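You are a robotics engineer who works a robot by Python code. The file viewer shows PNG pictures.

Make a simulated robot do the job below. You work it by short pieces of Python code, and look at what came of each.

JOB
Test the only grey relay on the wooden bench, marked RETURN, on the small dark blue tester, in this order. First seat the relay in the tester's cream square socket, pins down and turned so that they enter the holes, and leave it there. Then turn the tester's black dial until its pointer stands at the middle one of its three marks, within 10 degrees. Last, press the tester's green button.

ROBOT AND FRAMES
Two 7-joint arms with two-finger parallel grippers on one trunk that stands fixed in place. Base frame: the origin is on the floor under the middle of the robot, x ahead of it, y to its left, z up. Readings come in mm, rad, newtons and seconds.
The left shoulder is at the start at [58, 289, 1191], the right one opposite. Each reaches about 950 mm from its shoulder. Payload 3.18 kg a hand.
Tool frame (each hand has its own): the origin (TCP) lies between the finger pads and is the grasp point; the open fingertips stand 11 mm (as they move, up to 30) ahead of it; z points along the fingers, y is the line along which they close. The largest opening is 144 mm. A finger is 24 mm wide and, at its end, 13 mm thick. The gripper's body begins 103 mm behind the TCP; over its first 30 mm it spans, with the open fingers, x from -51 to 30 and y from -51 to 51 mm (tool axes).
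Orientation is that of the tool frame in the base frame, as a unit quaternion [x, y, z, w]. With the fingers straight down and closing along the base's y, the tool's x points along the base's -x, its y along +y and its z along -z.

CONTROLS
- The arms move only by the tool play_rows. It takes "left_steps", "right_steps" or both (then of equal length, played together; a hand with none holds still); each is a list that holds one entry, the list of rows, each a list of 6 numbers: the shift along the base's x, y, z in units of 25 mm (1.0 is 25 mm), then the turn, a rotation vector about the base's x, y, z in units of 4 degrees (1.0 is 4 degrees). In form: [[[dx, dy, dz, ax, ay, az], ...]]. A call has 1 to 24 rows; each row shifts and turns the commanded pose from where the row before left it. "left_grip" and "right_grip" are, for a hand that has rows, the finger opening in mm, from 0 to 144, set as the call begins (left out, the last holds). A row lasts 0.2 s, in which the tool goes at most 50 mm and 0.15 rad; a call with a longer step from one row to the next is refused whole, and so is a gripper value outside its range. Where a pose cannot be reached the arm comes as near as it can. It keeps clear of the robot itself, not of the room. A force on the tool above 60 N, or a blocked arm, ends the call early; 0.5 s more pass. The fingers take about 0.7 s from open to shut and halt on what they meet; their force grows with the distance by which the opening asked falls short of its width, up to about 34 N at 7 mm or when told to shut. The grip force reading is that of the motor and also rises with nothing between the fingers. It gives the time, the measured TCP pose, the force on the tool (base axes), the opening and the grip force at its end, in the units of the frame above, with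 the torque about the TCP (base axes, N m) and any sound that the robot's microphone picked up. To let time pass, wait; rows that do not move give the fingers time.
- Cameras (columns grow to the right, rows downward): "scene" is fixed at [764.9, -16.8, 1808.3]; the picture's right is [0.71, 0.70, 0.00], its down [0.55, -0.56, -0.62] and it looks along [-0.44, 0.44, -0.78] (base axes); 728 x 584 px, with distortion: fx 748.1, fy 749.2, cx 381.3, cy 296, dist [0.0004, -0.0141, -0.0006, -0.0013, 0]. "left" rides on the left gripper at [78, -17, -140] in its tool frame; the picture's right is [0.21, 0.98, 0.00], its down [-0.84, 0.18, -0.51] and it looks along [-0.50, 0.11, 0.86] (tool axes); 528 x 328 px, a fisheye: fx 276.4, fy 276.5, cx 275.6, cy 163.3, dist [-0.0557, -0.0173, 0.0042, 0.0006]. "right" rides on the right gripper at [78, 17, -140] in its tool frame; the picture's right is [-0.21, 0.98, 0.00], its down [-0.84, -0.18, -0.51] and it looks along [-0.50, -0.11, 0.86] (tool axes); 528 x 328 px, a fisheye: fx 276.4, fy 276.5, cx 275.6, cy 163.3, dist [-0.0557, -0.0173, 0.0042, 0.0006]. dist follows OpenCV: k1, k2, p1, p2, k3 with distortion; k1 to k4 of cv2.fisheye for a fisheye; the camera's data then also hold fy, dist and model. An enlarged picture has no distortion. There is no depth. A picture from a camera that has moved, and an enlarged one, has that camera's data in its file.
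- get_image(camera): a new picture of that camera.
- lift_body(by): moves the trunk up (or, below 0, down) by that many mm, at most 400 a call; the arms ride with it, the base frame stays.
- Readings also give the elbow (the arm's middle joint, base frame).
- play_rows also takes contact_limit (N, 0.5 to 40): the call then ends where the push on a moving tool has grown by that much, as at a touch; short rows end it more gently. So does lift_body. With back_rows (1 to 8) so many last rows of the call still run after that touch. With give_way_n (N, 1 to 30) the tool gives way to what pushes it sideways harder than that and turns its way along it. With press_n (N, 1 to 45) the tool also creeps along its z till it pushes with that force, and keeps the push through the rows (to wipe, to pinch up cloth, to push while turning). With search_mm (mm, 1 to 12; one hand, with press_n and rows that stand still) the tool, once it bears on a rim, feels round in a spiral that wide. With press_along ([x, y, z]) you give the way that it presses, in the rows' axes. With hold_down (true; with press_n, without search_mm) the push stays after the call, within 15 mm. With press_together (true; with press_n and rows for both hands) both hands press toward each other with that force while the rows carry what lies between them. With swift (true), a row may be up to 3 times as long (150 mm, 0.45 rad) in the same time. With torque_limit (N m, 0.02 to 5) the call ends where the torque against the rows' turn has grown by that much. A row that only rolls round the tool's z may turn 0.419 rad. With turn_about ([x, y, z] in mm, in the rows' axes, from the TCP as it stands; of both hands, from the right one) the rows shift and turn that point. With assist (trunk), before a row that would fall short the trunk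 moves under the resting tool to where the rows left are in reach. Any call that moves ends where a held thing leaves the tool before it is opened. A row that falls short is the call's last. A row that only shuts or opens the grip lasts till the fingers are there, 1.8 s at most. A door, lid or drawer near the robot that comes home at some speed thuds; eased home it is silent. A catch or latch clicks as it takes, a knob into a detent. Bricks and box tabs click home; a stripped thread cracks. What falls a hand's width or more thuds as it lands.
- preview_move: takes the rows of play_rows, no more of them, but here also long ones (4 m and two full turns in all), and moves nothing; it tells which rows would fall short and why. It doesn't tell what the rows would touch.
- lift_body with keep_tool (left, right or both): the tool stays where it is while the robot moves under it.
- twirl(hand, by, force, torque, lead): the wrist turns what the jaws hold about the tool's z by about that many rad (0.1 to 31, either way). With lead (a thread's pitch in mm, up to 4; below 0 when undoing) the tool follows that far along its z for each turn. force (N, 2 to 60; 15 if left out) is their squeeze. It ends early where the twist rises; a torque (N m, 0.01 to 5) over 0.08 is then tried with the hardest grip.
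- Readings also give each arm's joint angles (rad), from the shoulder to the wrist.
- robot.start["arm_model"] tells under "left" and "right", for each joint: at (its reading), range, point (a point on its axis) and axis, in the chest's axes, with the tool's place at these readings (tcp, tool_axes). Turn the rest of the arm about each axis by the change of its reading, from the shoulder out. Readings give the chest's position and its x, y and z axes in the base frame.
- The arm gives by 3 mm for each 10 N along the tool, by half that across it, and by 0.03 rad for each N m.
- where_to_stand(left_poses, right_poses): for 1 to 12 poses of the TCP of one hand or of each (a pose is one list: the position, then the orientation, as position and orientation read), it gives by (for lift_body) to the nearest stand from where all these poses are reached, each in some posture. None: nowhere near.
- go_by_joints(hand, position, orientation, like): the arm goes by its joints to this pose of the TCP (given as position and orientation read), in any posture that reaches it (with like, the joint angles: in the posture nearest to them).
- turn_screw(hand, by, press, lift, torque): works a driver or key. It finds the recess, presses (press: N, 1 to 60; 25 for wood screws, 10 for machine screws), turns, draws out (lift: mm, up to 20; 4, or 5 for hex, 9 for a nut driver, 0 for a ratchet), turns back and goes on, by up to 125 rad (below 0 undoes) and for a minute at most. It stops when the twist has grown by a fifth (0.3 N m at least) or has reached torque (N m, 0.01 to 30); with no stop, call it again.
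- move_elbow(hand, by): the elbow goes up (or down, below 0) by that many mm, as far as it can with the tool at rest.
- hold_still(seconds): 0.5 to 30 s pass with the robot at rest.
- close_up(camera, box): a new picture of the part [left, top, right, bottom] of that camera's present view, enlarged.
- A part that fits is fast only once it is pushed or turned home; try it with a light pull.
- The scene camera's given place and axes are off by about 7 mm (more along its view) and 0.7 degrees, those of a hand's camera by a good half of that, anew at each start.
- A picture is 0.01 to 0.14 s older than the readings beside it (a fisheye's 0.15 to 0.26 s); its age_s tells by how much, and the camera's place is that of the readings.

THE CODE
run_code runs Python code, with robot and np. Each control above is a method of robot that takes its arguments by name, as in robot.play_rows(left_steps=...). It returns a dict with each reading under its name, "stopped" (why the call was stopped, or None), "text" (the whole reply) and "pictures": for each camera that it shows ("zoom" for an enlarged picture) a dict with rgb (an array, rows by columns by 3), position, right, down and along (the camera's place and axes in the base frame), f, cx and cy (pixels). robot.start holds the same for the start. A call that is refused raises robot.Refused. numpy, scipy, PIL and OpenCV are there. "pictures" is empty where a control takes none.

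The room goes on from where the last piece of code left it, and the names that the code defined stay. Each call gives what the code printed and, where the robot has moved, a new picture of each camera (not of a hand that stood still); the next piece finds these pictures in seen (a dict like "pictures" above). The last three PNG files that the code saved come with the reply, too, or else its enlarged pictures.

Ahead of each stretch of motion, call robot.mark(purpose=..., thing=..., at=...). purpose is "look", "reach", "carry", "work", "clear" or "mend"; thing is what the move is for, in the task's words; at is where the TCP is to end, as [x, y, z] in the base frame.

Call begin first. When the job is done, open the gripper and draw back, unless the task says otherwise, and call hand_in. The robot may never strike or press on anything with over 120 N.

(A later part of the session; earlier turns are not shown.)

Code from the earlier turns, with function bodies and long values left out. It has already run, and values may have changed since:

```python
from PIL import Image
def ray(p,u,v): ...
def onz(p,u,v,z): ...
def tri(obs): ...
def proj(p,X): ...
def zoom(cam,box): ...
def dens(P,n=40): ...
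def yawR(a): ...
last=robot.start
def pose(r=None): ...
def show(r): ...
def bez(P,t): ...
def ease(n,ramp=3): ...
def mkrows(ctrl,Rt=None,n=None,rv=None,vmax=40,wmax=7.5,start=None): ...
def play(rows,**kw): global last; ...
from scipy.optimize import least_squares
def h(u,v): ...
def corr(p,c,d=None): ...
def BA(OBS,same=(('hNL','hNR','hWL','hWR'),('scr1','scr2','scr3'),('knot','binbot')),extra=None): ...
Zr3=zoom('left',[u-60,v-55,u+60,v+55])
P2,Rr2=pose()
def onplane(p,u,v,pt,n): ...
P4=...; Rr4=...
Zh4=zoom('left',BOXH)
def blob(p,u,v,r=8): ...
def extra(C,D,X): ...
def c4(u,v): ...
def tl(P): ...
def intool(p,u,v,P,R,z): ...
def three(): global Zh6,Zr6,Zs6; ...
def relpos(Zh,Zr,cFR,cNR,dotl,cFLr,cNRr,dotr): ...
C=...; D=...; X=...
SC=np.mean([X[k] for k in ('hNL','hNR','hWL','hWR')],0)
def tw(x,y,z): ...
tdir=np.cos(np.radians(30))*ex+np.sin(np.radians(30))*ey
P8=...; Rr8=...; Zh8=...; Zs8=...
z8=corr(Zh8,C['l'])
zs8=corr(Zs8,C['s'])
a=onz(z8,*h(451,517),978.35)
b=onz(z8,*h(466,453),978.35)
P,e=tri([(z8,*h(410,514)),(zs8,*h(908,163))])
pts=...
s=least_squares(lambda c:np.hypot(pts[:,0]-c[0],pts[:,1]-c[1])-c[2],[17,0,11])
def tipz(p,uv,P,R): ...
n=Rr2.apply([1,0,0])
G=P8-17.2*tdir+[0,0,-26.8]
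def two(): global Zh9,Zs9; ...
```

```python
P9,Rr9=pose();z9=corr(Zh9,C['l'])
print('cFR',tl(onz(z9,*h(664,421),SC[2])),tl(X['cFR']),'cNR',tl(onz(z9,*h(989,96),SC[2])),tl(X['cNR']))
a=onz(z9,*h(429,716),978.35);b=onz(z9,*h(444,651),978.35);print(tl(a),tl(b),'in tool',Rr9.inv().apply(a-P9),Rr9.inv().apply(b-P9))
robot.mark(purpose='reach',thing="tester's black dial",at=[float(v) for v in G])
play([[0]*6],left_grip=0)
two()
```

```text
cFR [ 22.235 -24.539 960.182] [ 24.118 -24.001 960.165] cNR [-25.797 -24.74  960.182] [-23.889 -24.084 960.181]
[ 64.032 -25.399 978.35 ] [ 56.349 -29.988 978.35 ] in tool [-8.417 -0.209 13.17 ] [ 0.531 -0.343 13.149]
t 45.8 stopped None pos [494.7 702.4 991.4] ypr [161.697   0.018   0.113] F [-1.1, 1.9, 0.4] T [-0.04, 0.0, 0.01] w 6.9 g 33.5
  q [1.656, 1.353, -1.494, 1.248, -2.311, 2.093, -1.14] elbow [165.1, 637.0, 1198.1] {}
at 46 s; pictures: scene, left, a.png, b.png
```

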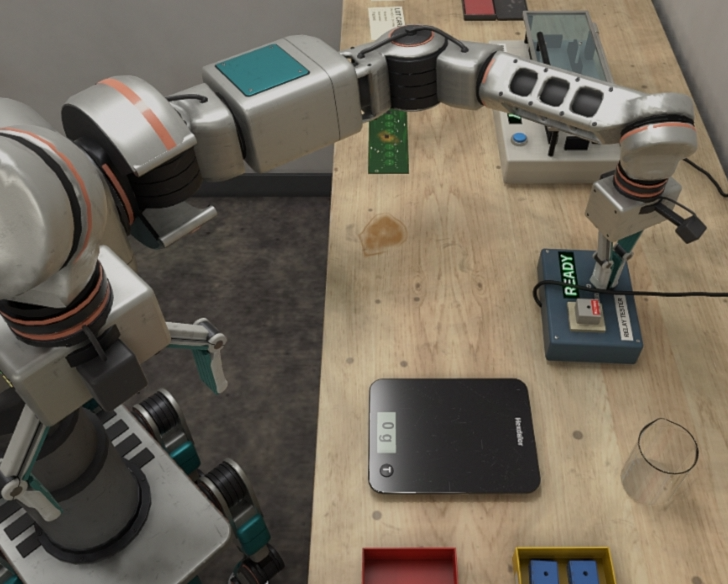

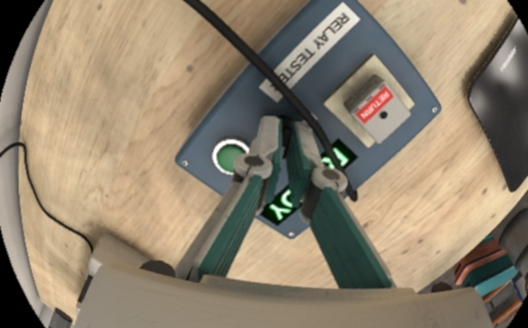

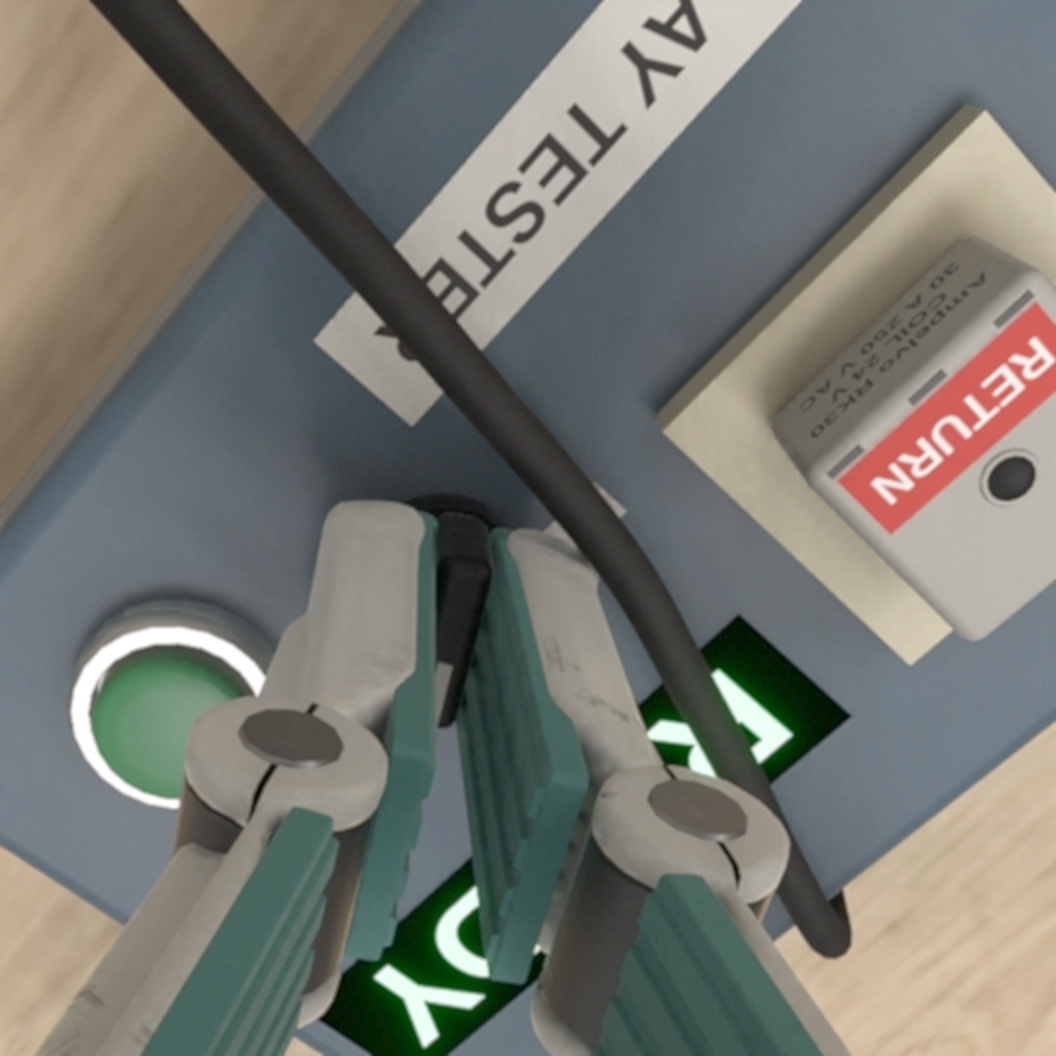

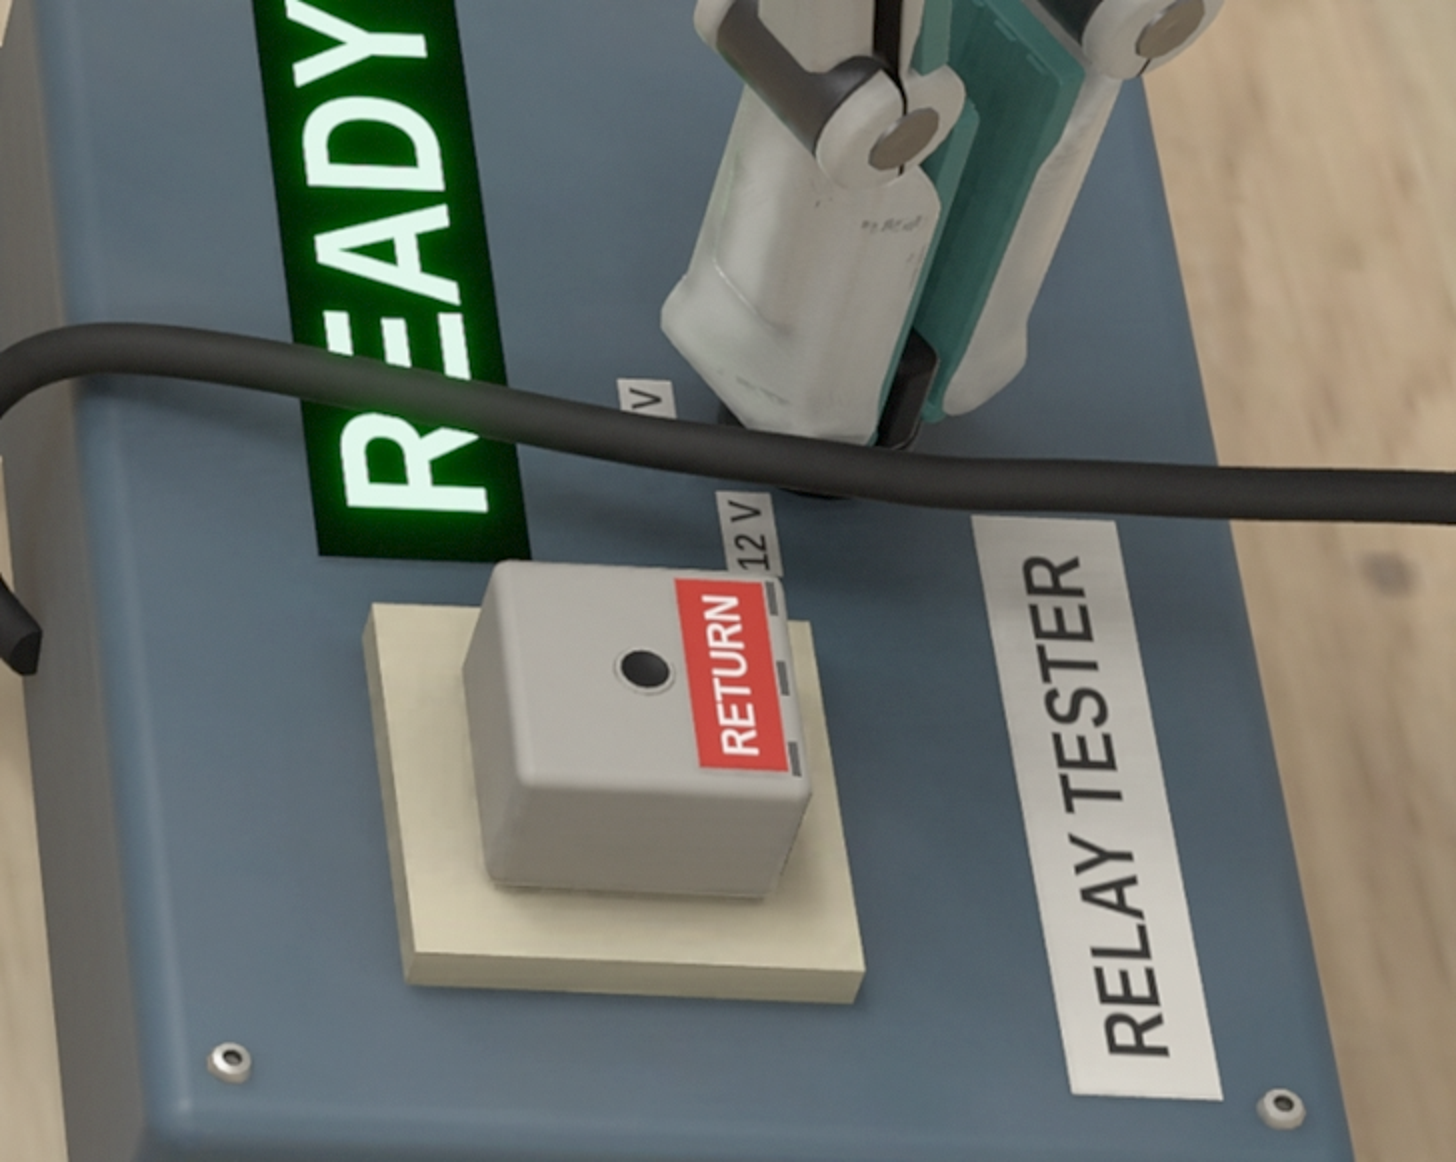

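```python
p,_=pose()
robot.mark(purpose='work',thing="tester's black dial",at=[float(v) for v in p])
e=ease(11)
rows=[[0,0,0,0,0,float(60.3*x/4)] for x in np.diff(e)]
play(rows,turn_about=[float(v) for v in -1.2*tdir],torque_limit=0.6)
print([l for l in last['text'].splitlines() if not l.startswith(('left_','right_','chest','trunk'))])
two()
```

```text
t 48.3 stopped None pos [494.9 701.8 991.4] ypr [-138.057    0.255   -0.025] F [0.8, 4.9, 1.5] T [-0.08, 0.15, -0.06] w 6.9 g 33.4
  q [1.567, 1.353, -1.377, 1.257, -2.36, 2.122, -0.099] elbow [166.4, 635.9, 1190.9] {'heard': 'click'}
['time_s: 48.3', "left joints allow a turn about the tool's z of: [2.967, -3.142]", 'heard: click']
at 48 s; pictures: scene, left, a.png, b.png
```

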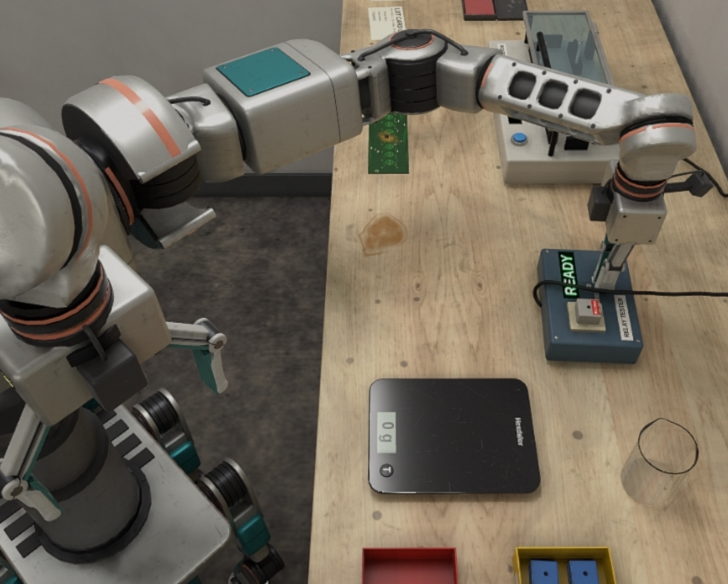

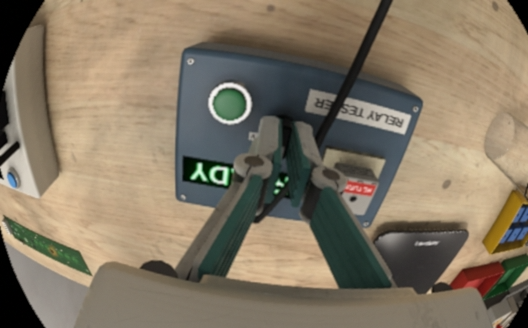

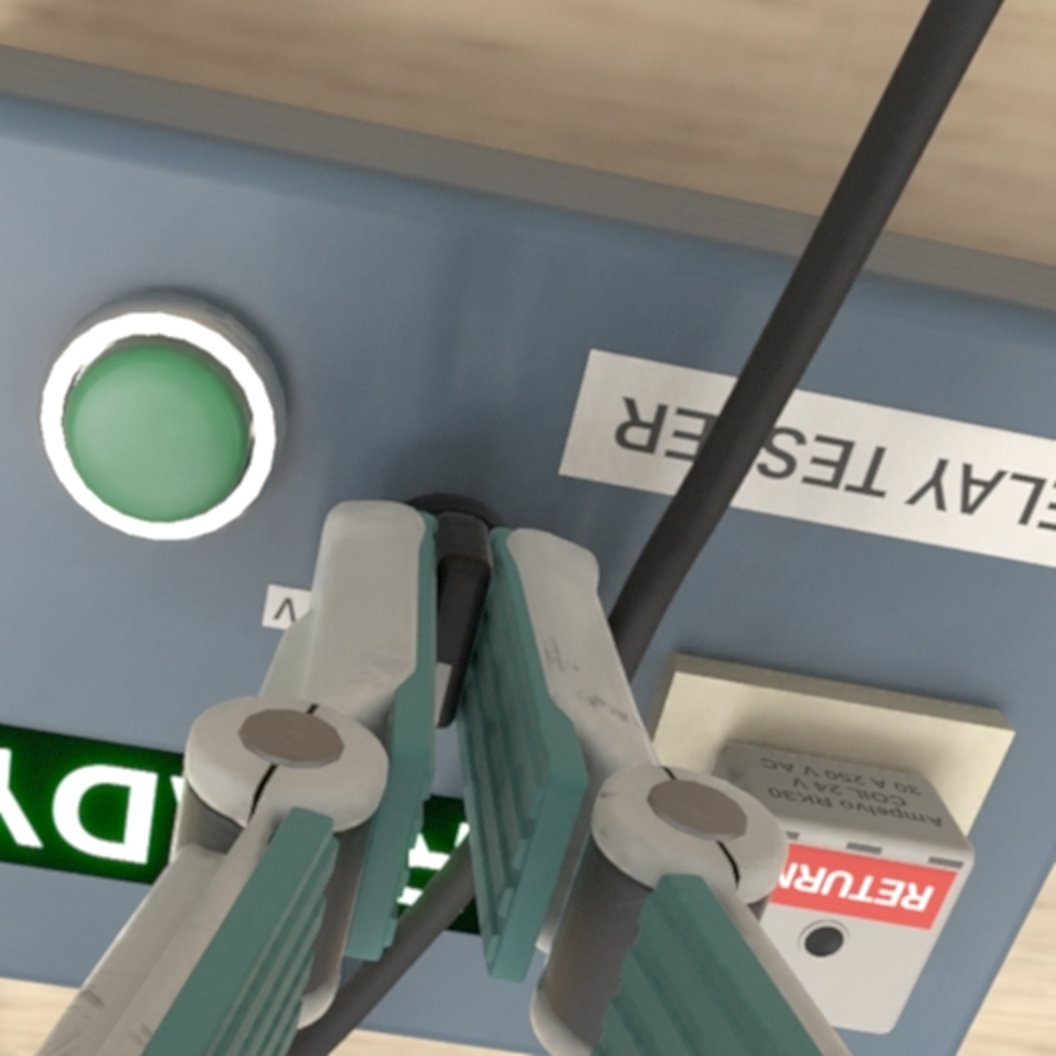

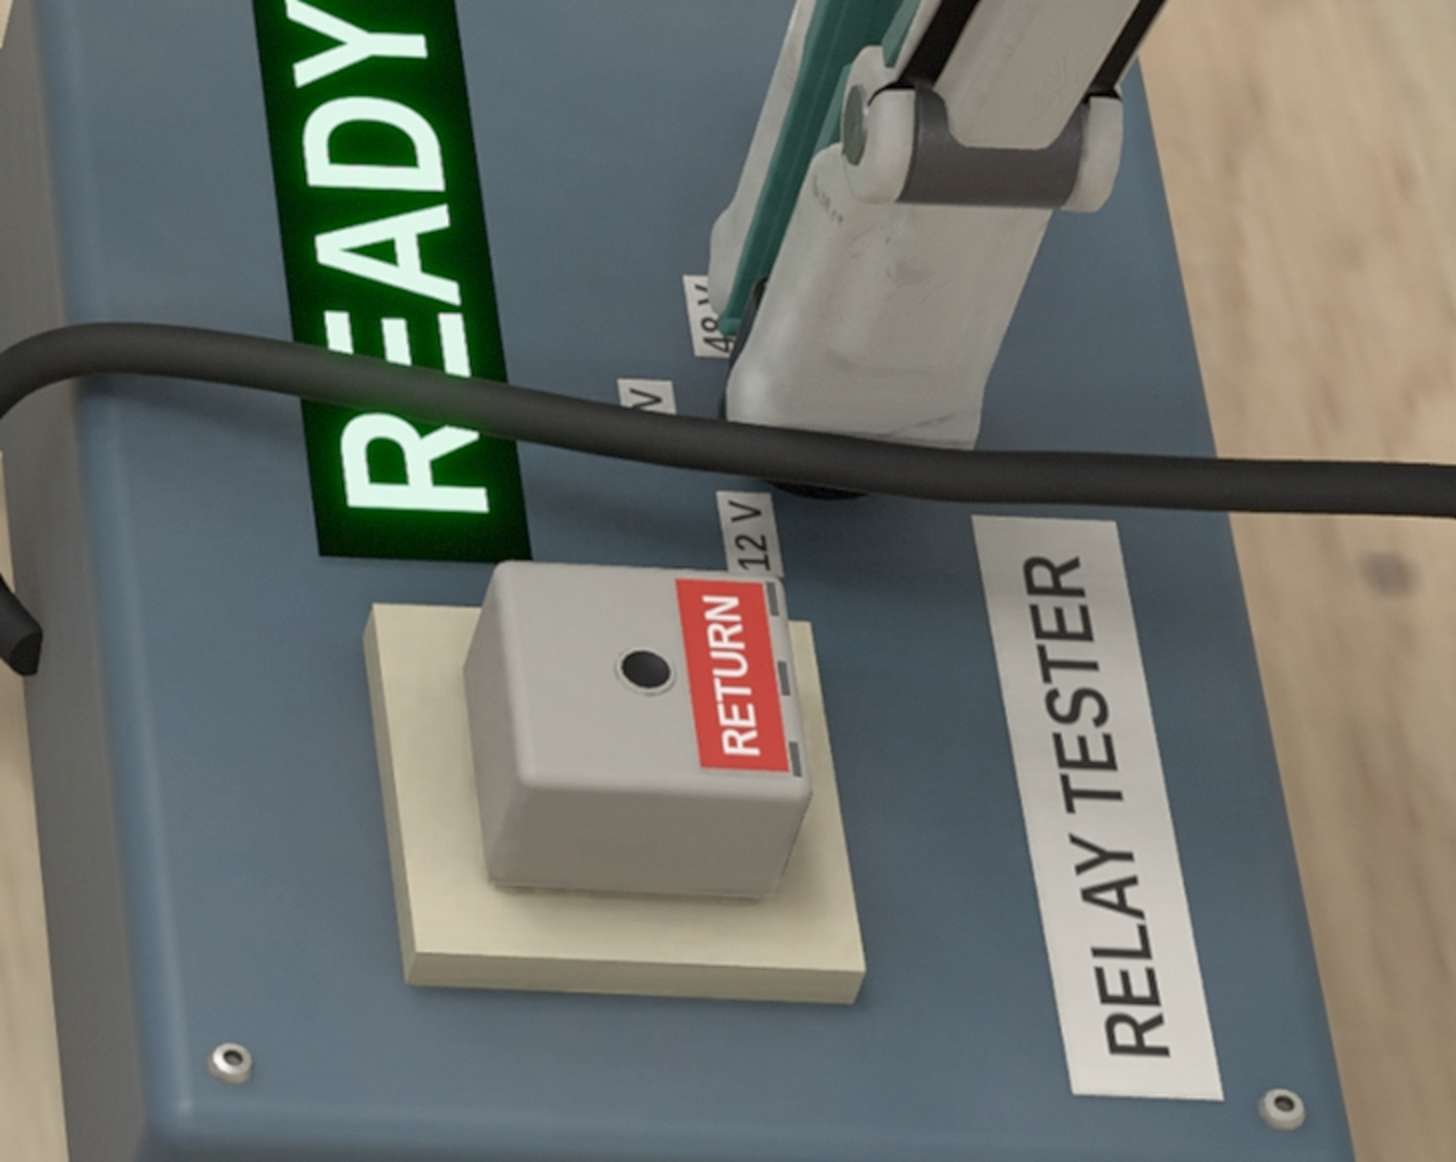

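```python
p,_=pose()
robot.mark(purpose='clear',thing="tester's black dial",at=[float(v) for v in p+[0,0,26]])
play([[0]*6],left_grip=13)
play(mkrows([pose()[0]+[0,0,26]],n=6),contact_limit=8)
two()
```

```text
t 49.5 stopped None pos [494.3 701.9 991.3] ypr [-138.164    0.148   -0.066] F [-1.4, 0.4, -0.3] T [-0.02, 0.02, -0.05] w 12.4 g 0.2
  q [1.566, 1.353, -1.377, 1.257, -2.36, 2.122, -0.103] elbow [166.4, 635.9, 1190.9] {}
t 51.5 stopped None pos [ 494.1  701.2 1014.9] ypr [-138.164    0.255   -0.025] F [-0.1, -0.4, 1.0] T [0.0, 0.02, -0.01] w 12.4 g 0.2
  q [1.632, 1.342, -1.384, 1.246, -2.421, 2.213, -0.155] elbow [171.7, 634.2, 1203.0] {}
at 51 s; pictures: scene, left, a.png, b.png
```

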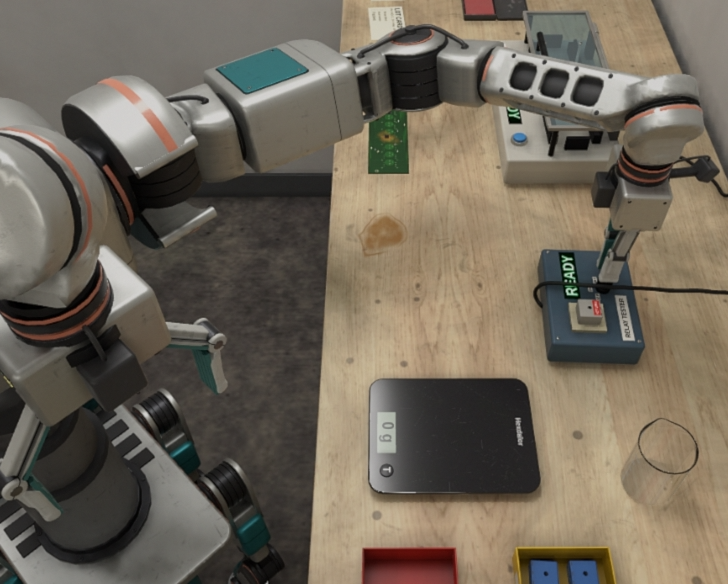

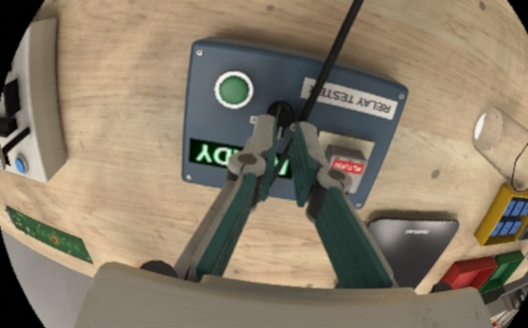

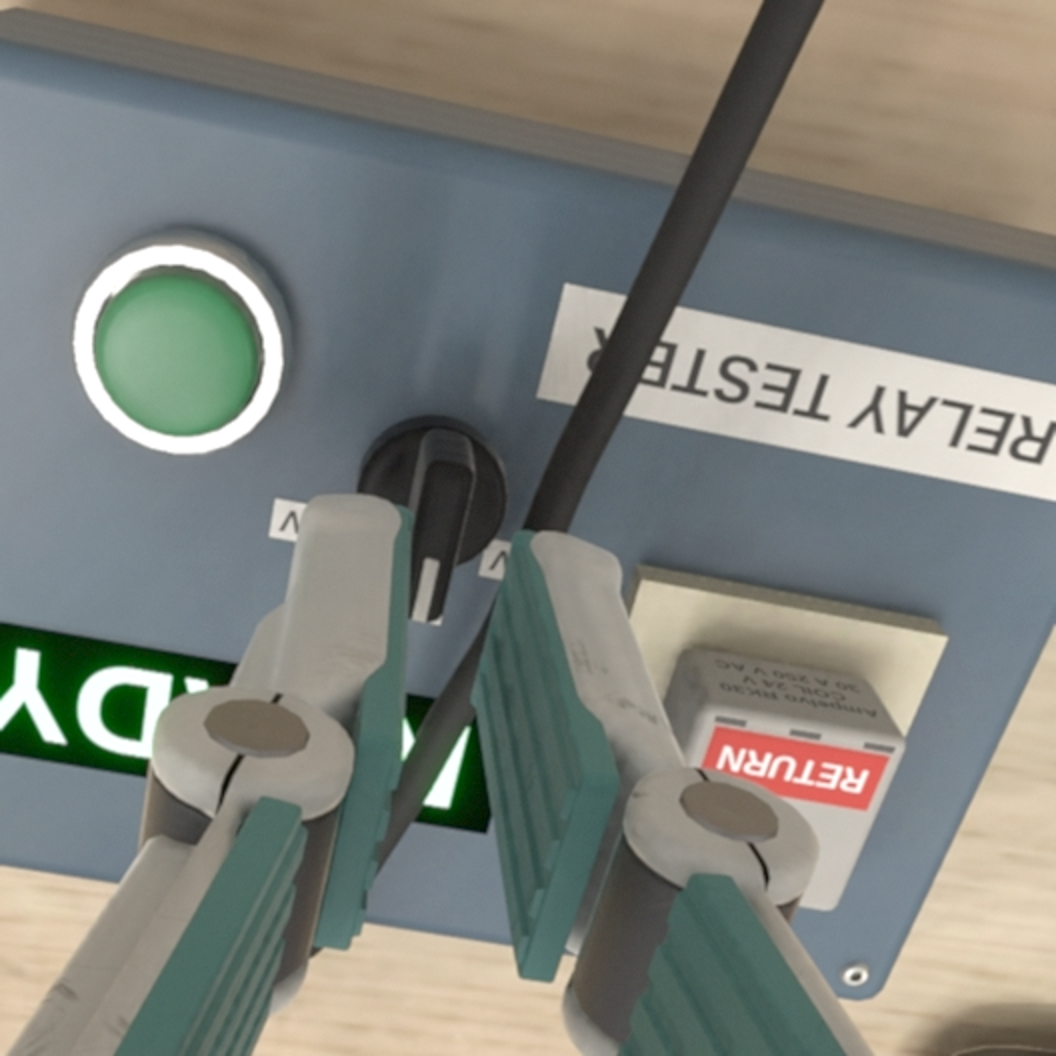

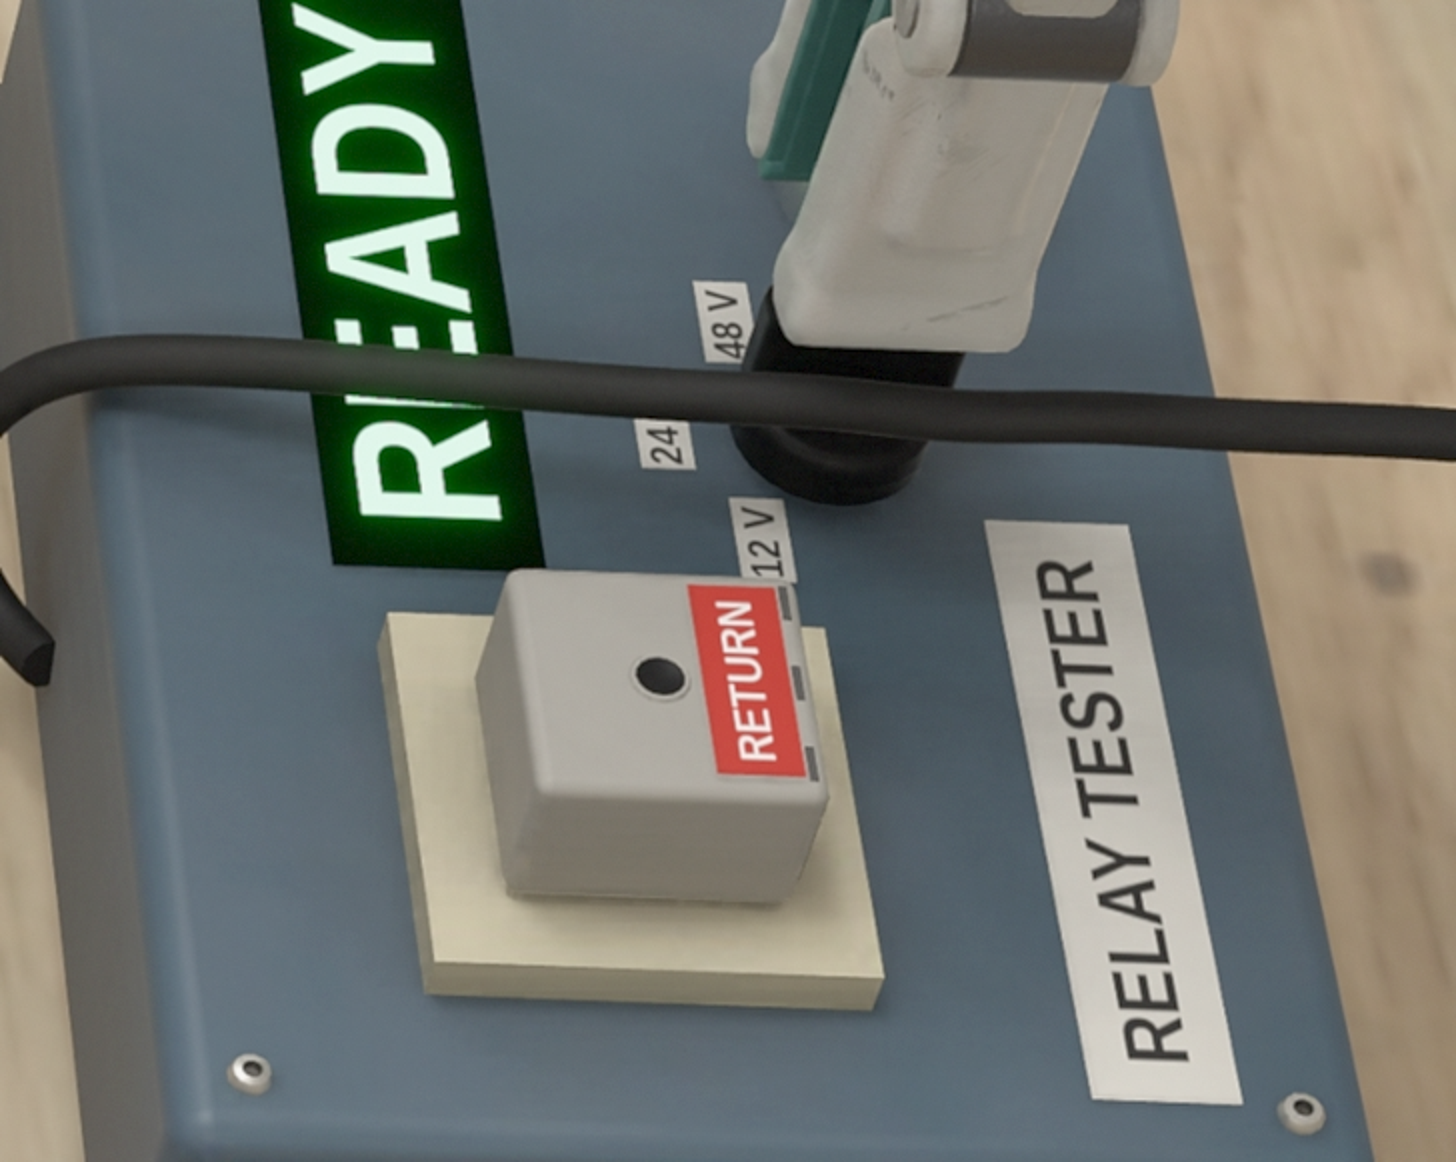

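```python
P10,Rr10=pose();z10=corr(Zh9,C['l'])
a=onz(z10,*h(421,620),978.35);b=onz(z10,*h(432,560),978.35)
c1=onz(z10,*h(638,578),SC[2]);c2=onz(z10,*h(948,636),SC[2])
print('pointer',np.degrees(np.arctan2(*(a-b)[[1,0]]))%360,'tester axis',np.degrees(np.arctan2(*(c1-c2)[[1,0]])))
B=onz(z10,*h(178.5,349.5),959.7);print(B,tl(B))
B=B+Rr10.apply([0,1.0,0])
HB=np.array([B[0],B[1],963.4+20+6])
robot.mark(purpose='reach',thing="tester's green button",at=[float(v) for v in HB])
play(mkrows([[B[0],B[1],P10[2]+2],HB],n=6),left_grip=0)
two()
```

```text
pointer 224.49483765272802 tester axis 132.22929969423421
[480.192 740.168 959.7  ] [ 94.749 -43.981 959.7  ]
t 53.0 stopped None pos [482.1 739.8 991.8] ypr [-138.164    0.107    0.041] F [0.2, -0.1, 0.1] T [-0.01, 0.01, -0.01] w 0.0 g 26.9
  q [1.58, 1.361, -1.382, 1.154, -2.375, 2.124, -0.215] elbow [164.1, 638.6, 1193.0] {}
at 53 s; pictures: scene, left, a.png, b.png
```

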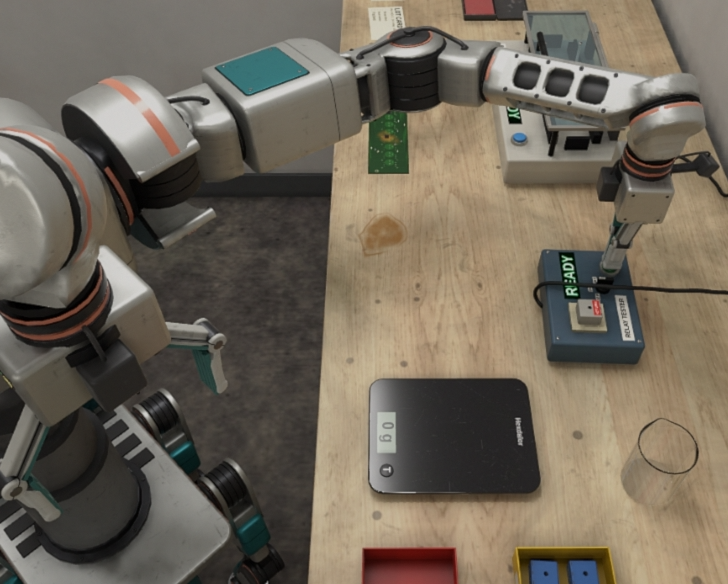

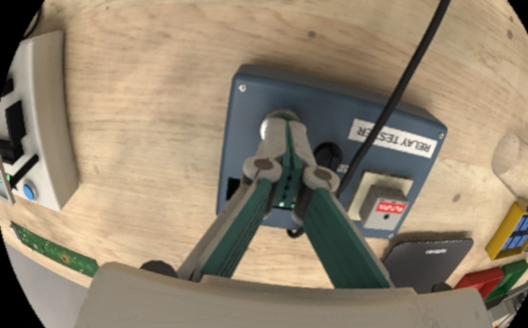

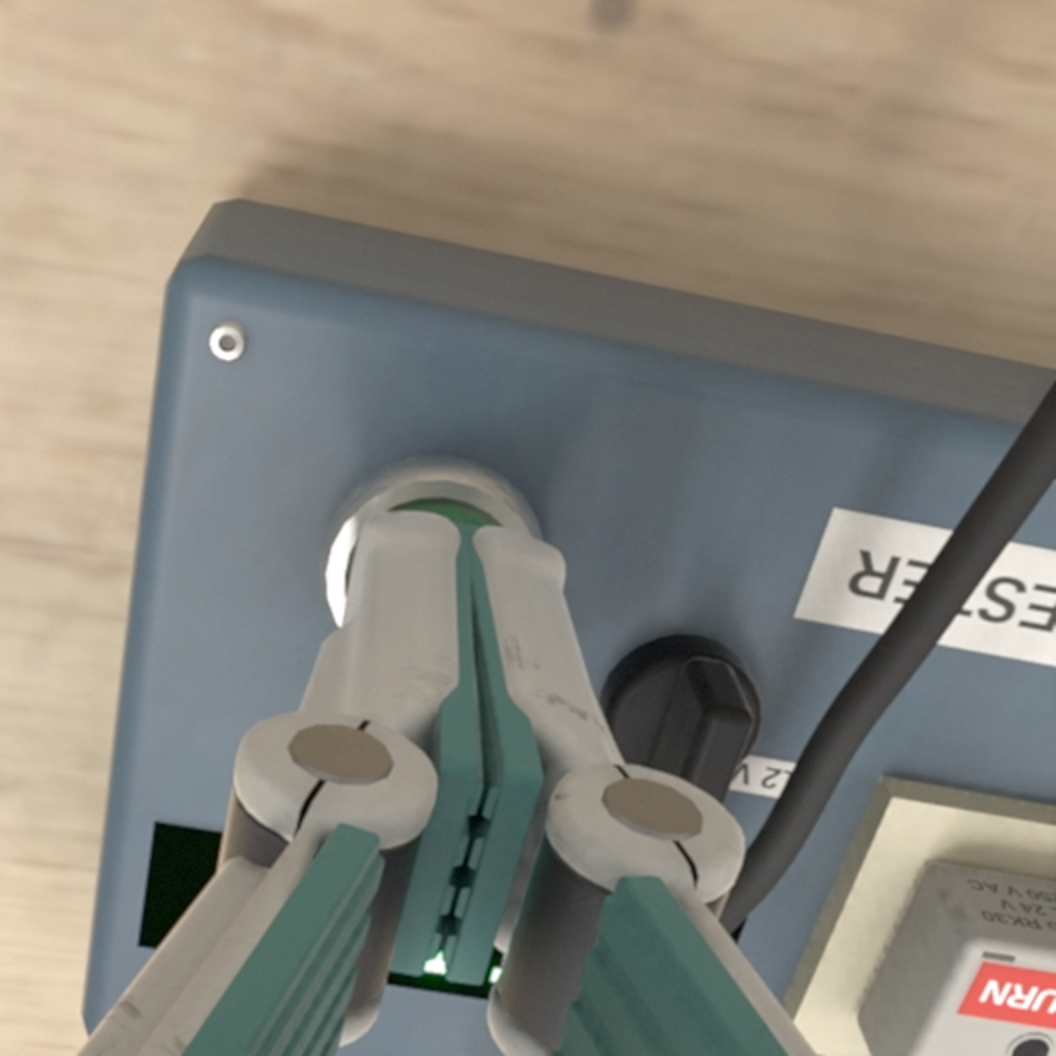

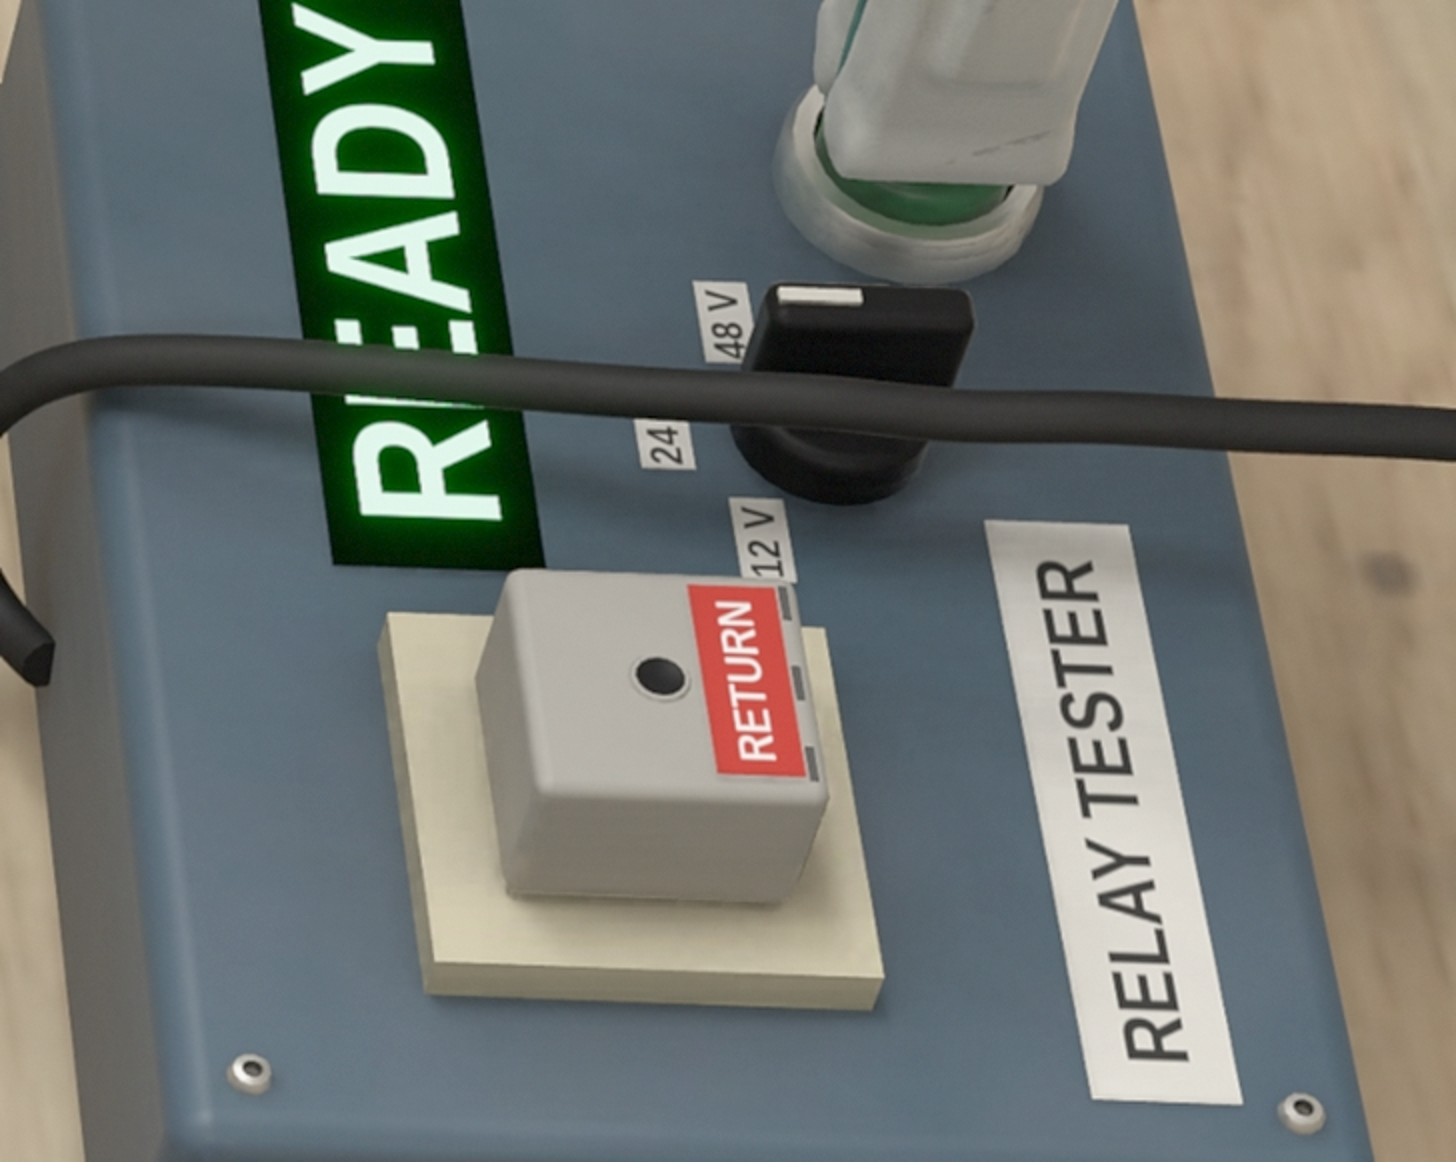

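```python
P11,Rr11=pose();z11=corr(Zh9,C['l'])
print('tip',tipz(z11,h(469,524),P11,Rr11))
robot.mark(purpose='work',thing="tester's green button",at=[float(B[0]),float(B[1]),980.0])
d=np.array([-1.5,0.8,0])
rows=[list(np.r_[(d*a+np.array([0,0,-b]))/25,0,0,0]) for a,b in [(0.6,3),(0.4,3)]+[(0,2.0)]*7]+[[0,0,8/25,0,0,0],[0,0,10/25,0,0,0]]
play(rows,contact_limit=12,back_rows=2)
print([l for l in last['text'].splitlines() if not l.startswith(('left_','right_','chest','trunk'))])
Zs12=zoom('scene',[520,230,680,380])
```

```text
tip [12.     0.104 20.908]
t 55.7 stopped None pos [ 480.7  740.5 1002.7] ypr [-138.164    0.255   -0.025] F [0.1, -0.6, 0.3] T [0.01, 0.0, -0.01] w 0.0 g 26.9
  q [1.602, 1.365, -1.379, 1.155, -2.403, 2.162, -0.239] elbow [161.8, 637.6, 1195.3] {'heard': 'click'}
['time_s: 55.7', "left joints allow a turn about the tool's z of: [2.793, -3.316]", 'a touch in row 7; it went on from row 10', 'heard: click']
at 56 s; pictures: scene, left, 111_zoom.png
```

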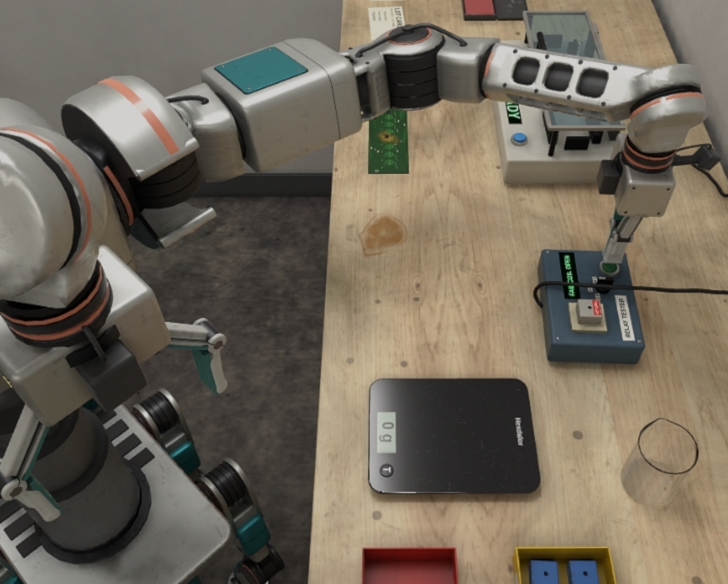

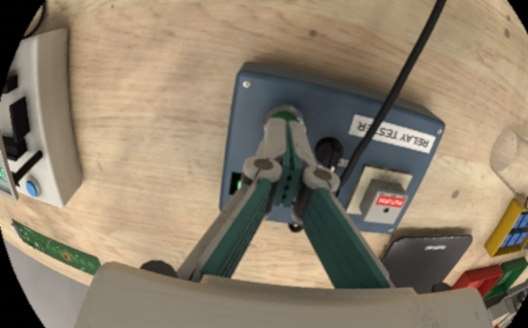

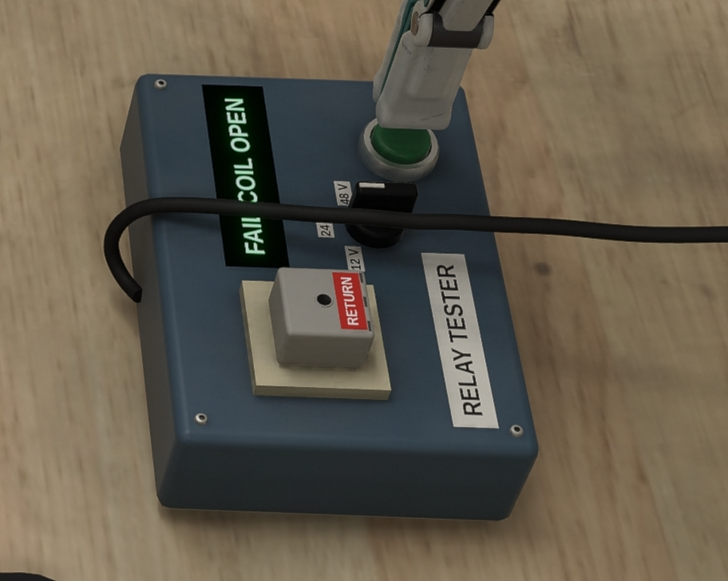

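```python
robot.mark(purpose='clear',thing="tester's green button",at=[450,690,1130])
p,_=pose()
play(mkrows([p+[0,0,40]],n=3))
p,_=pose()
play(mkrows([p+[0,0,60],[450,690,1130]],n=6),left_grip=144)
Lf=robot.get_image(camera='left')['pictures']['left']
u,v=proj(corr(Lf,C['l']),tw(35,-15,965))
Zf=zoom('left',[u-65,v-55,u+65,v+55]);Image.fromarray((np.clip(Zf['rgb']/230,0,1)**0.75*255).astype(np.uint8)).resize((1056,1056),Image.BICUBIC).save('a.png')
Zsf=zoom('scene',[550,250,640,345]);Image.fromarray((np.clip(Zsf['rgb']/230,0,1)**0.75*255).astype(np.uint8)).resize((1456,1162),Image.BICUBIC).save('b.png')
Zrf=zoom('right',[507,70,527,102]);Image.fromarray(Zrf['rgb']).resize((1056,1056),Image.BICUBIC).save('c.png')
```

```text
t 56.9 stopped None pos [ 480.   740.6 1042.1] ypr [-138.164    0.255   -0.025] F [0.0, -1.2, -0.1] T [0.01, 0.0, 0.0] w 0.0 g 26.8
  q [1.714, 1.342, -1.4, 1.126, -2.517, 2.307, -0.344] elbow [166.4, 635.8, 1208.5] {}
t 58.6 stopped None pos [ 450.   690.9 1130. ] ypr [-138.164    0.107    0.041] F [-0.8, -0.4, 1.0] T [-0.03, -0.02, -0.02] w 144.1 g 0.0
  q [2.264, 1.37, -1.829, 1.316, -2.609, 2.601, -0.4] elbow [144.0, 638.3, 1250.3] {}
at 59 s; pictures: scene, left, a.png, b.png, c.png
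```

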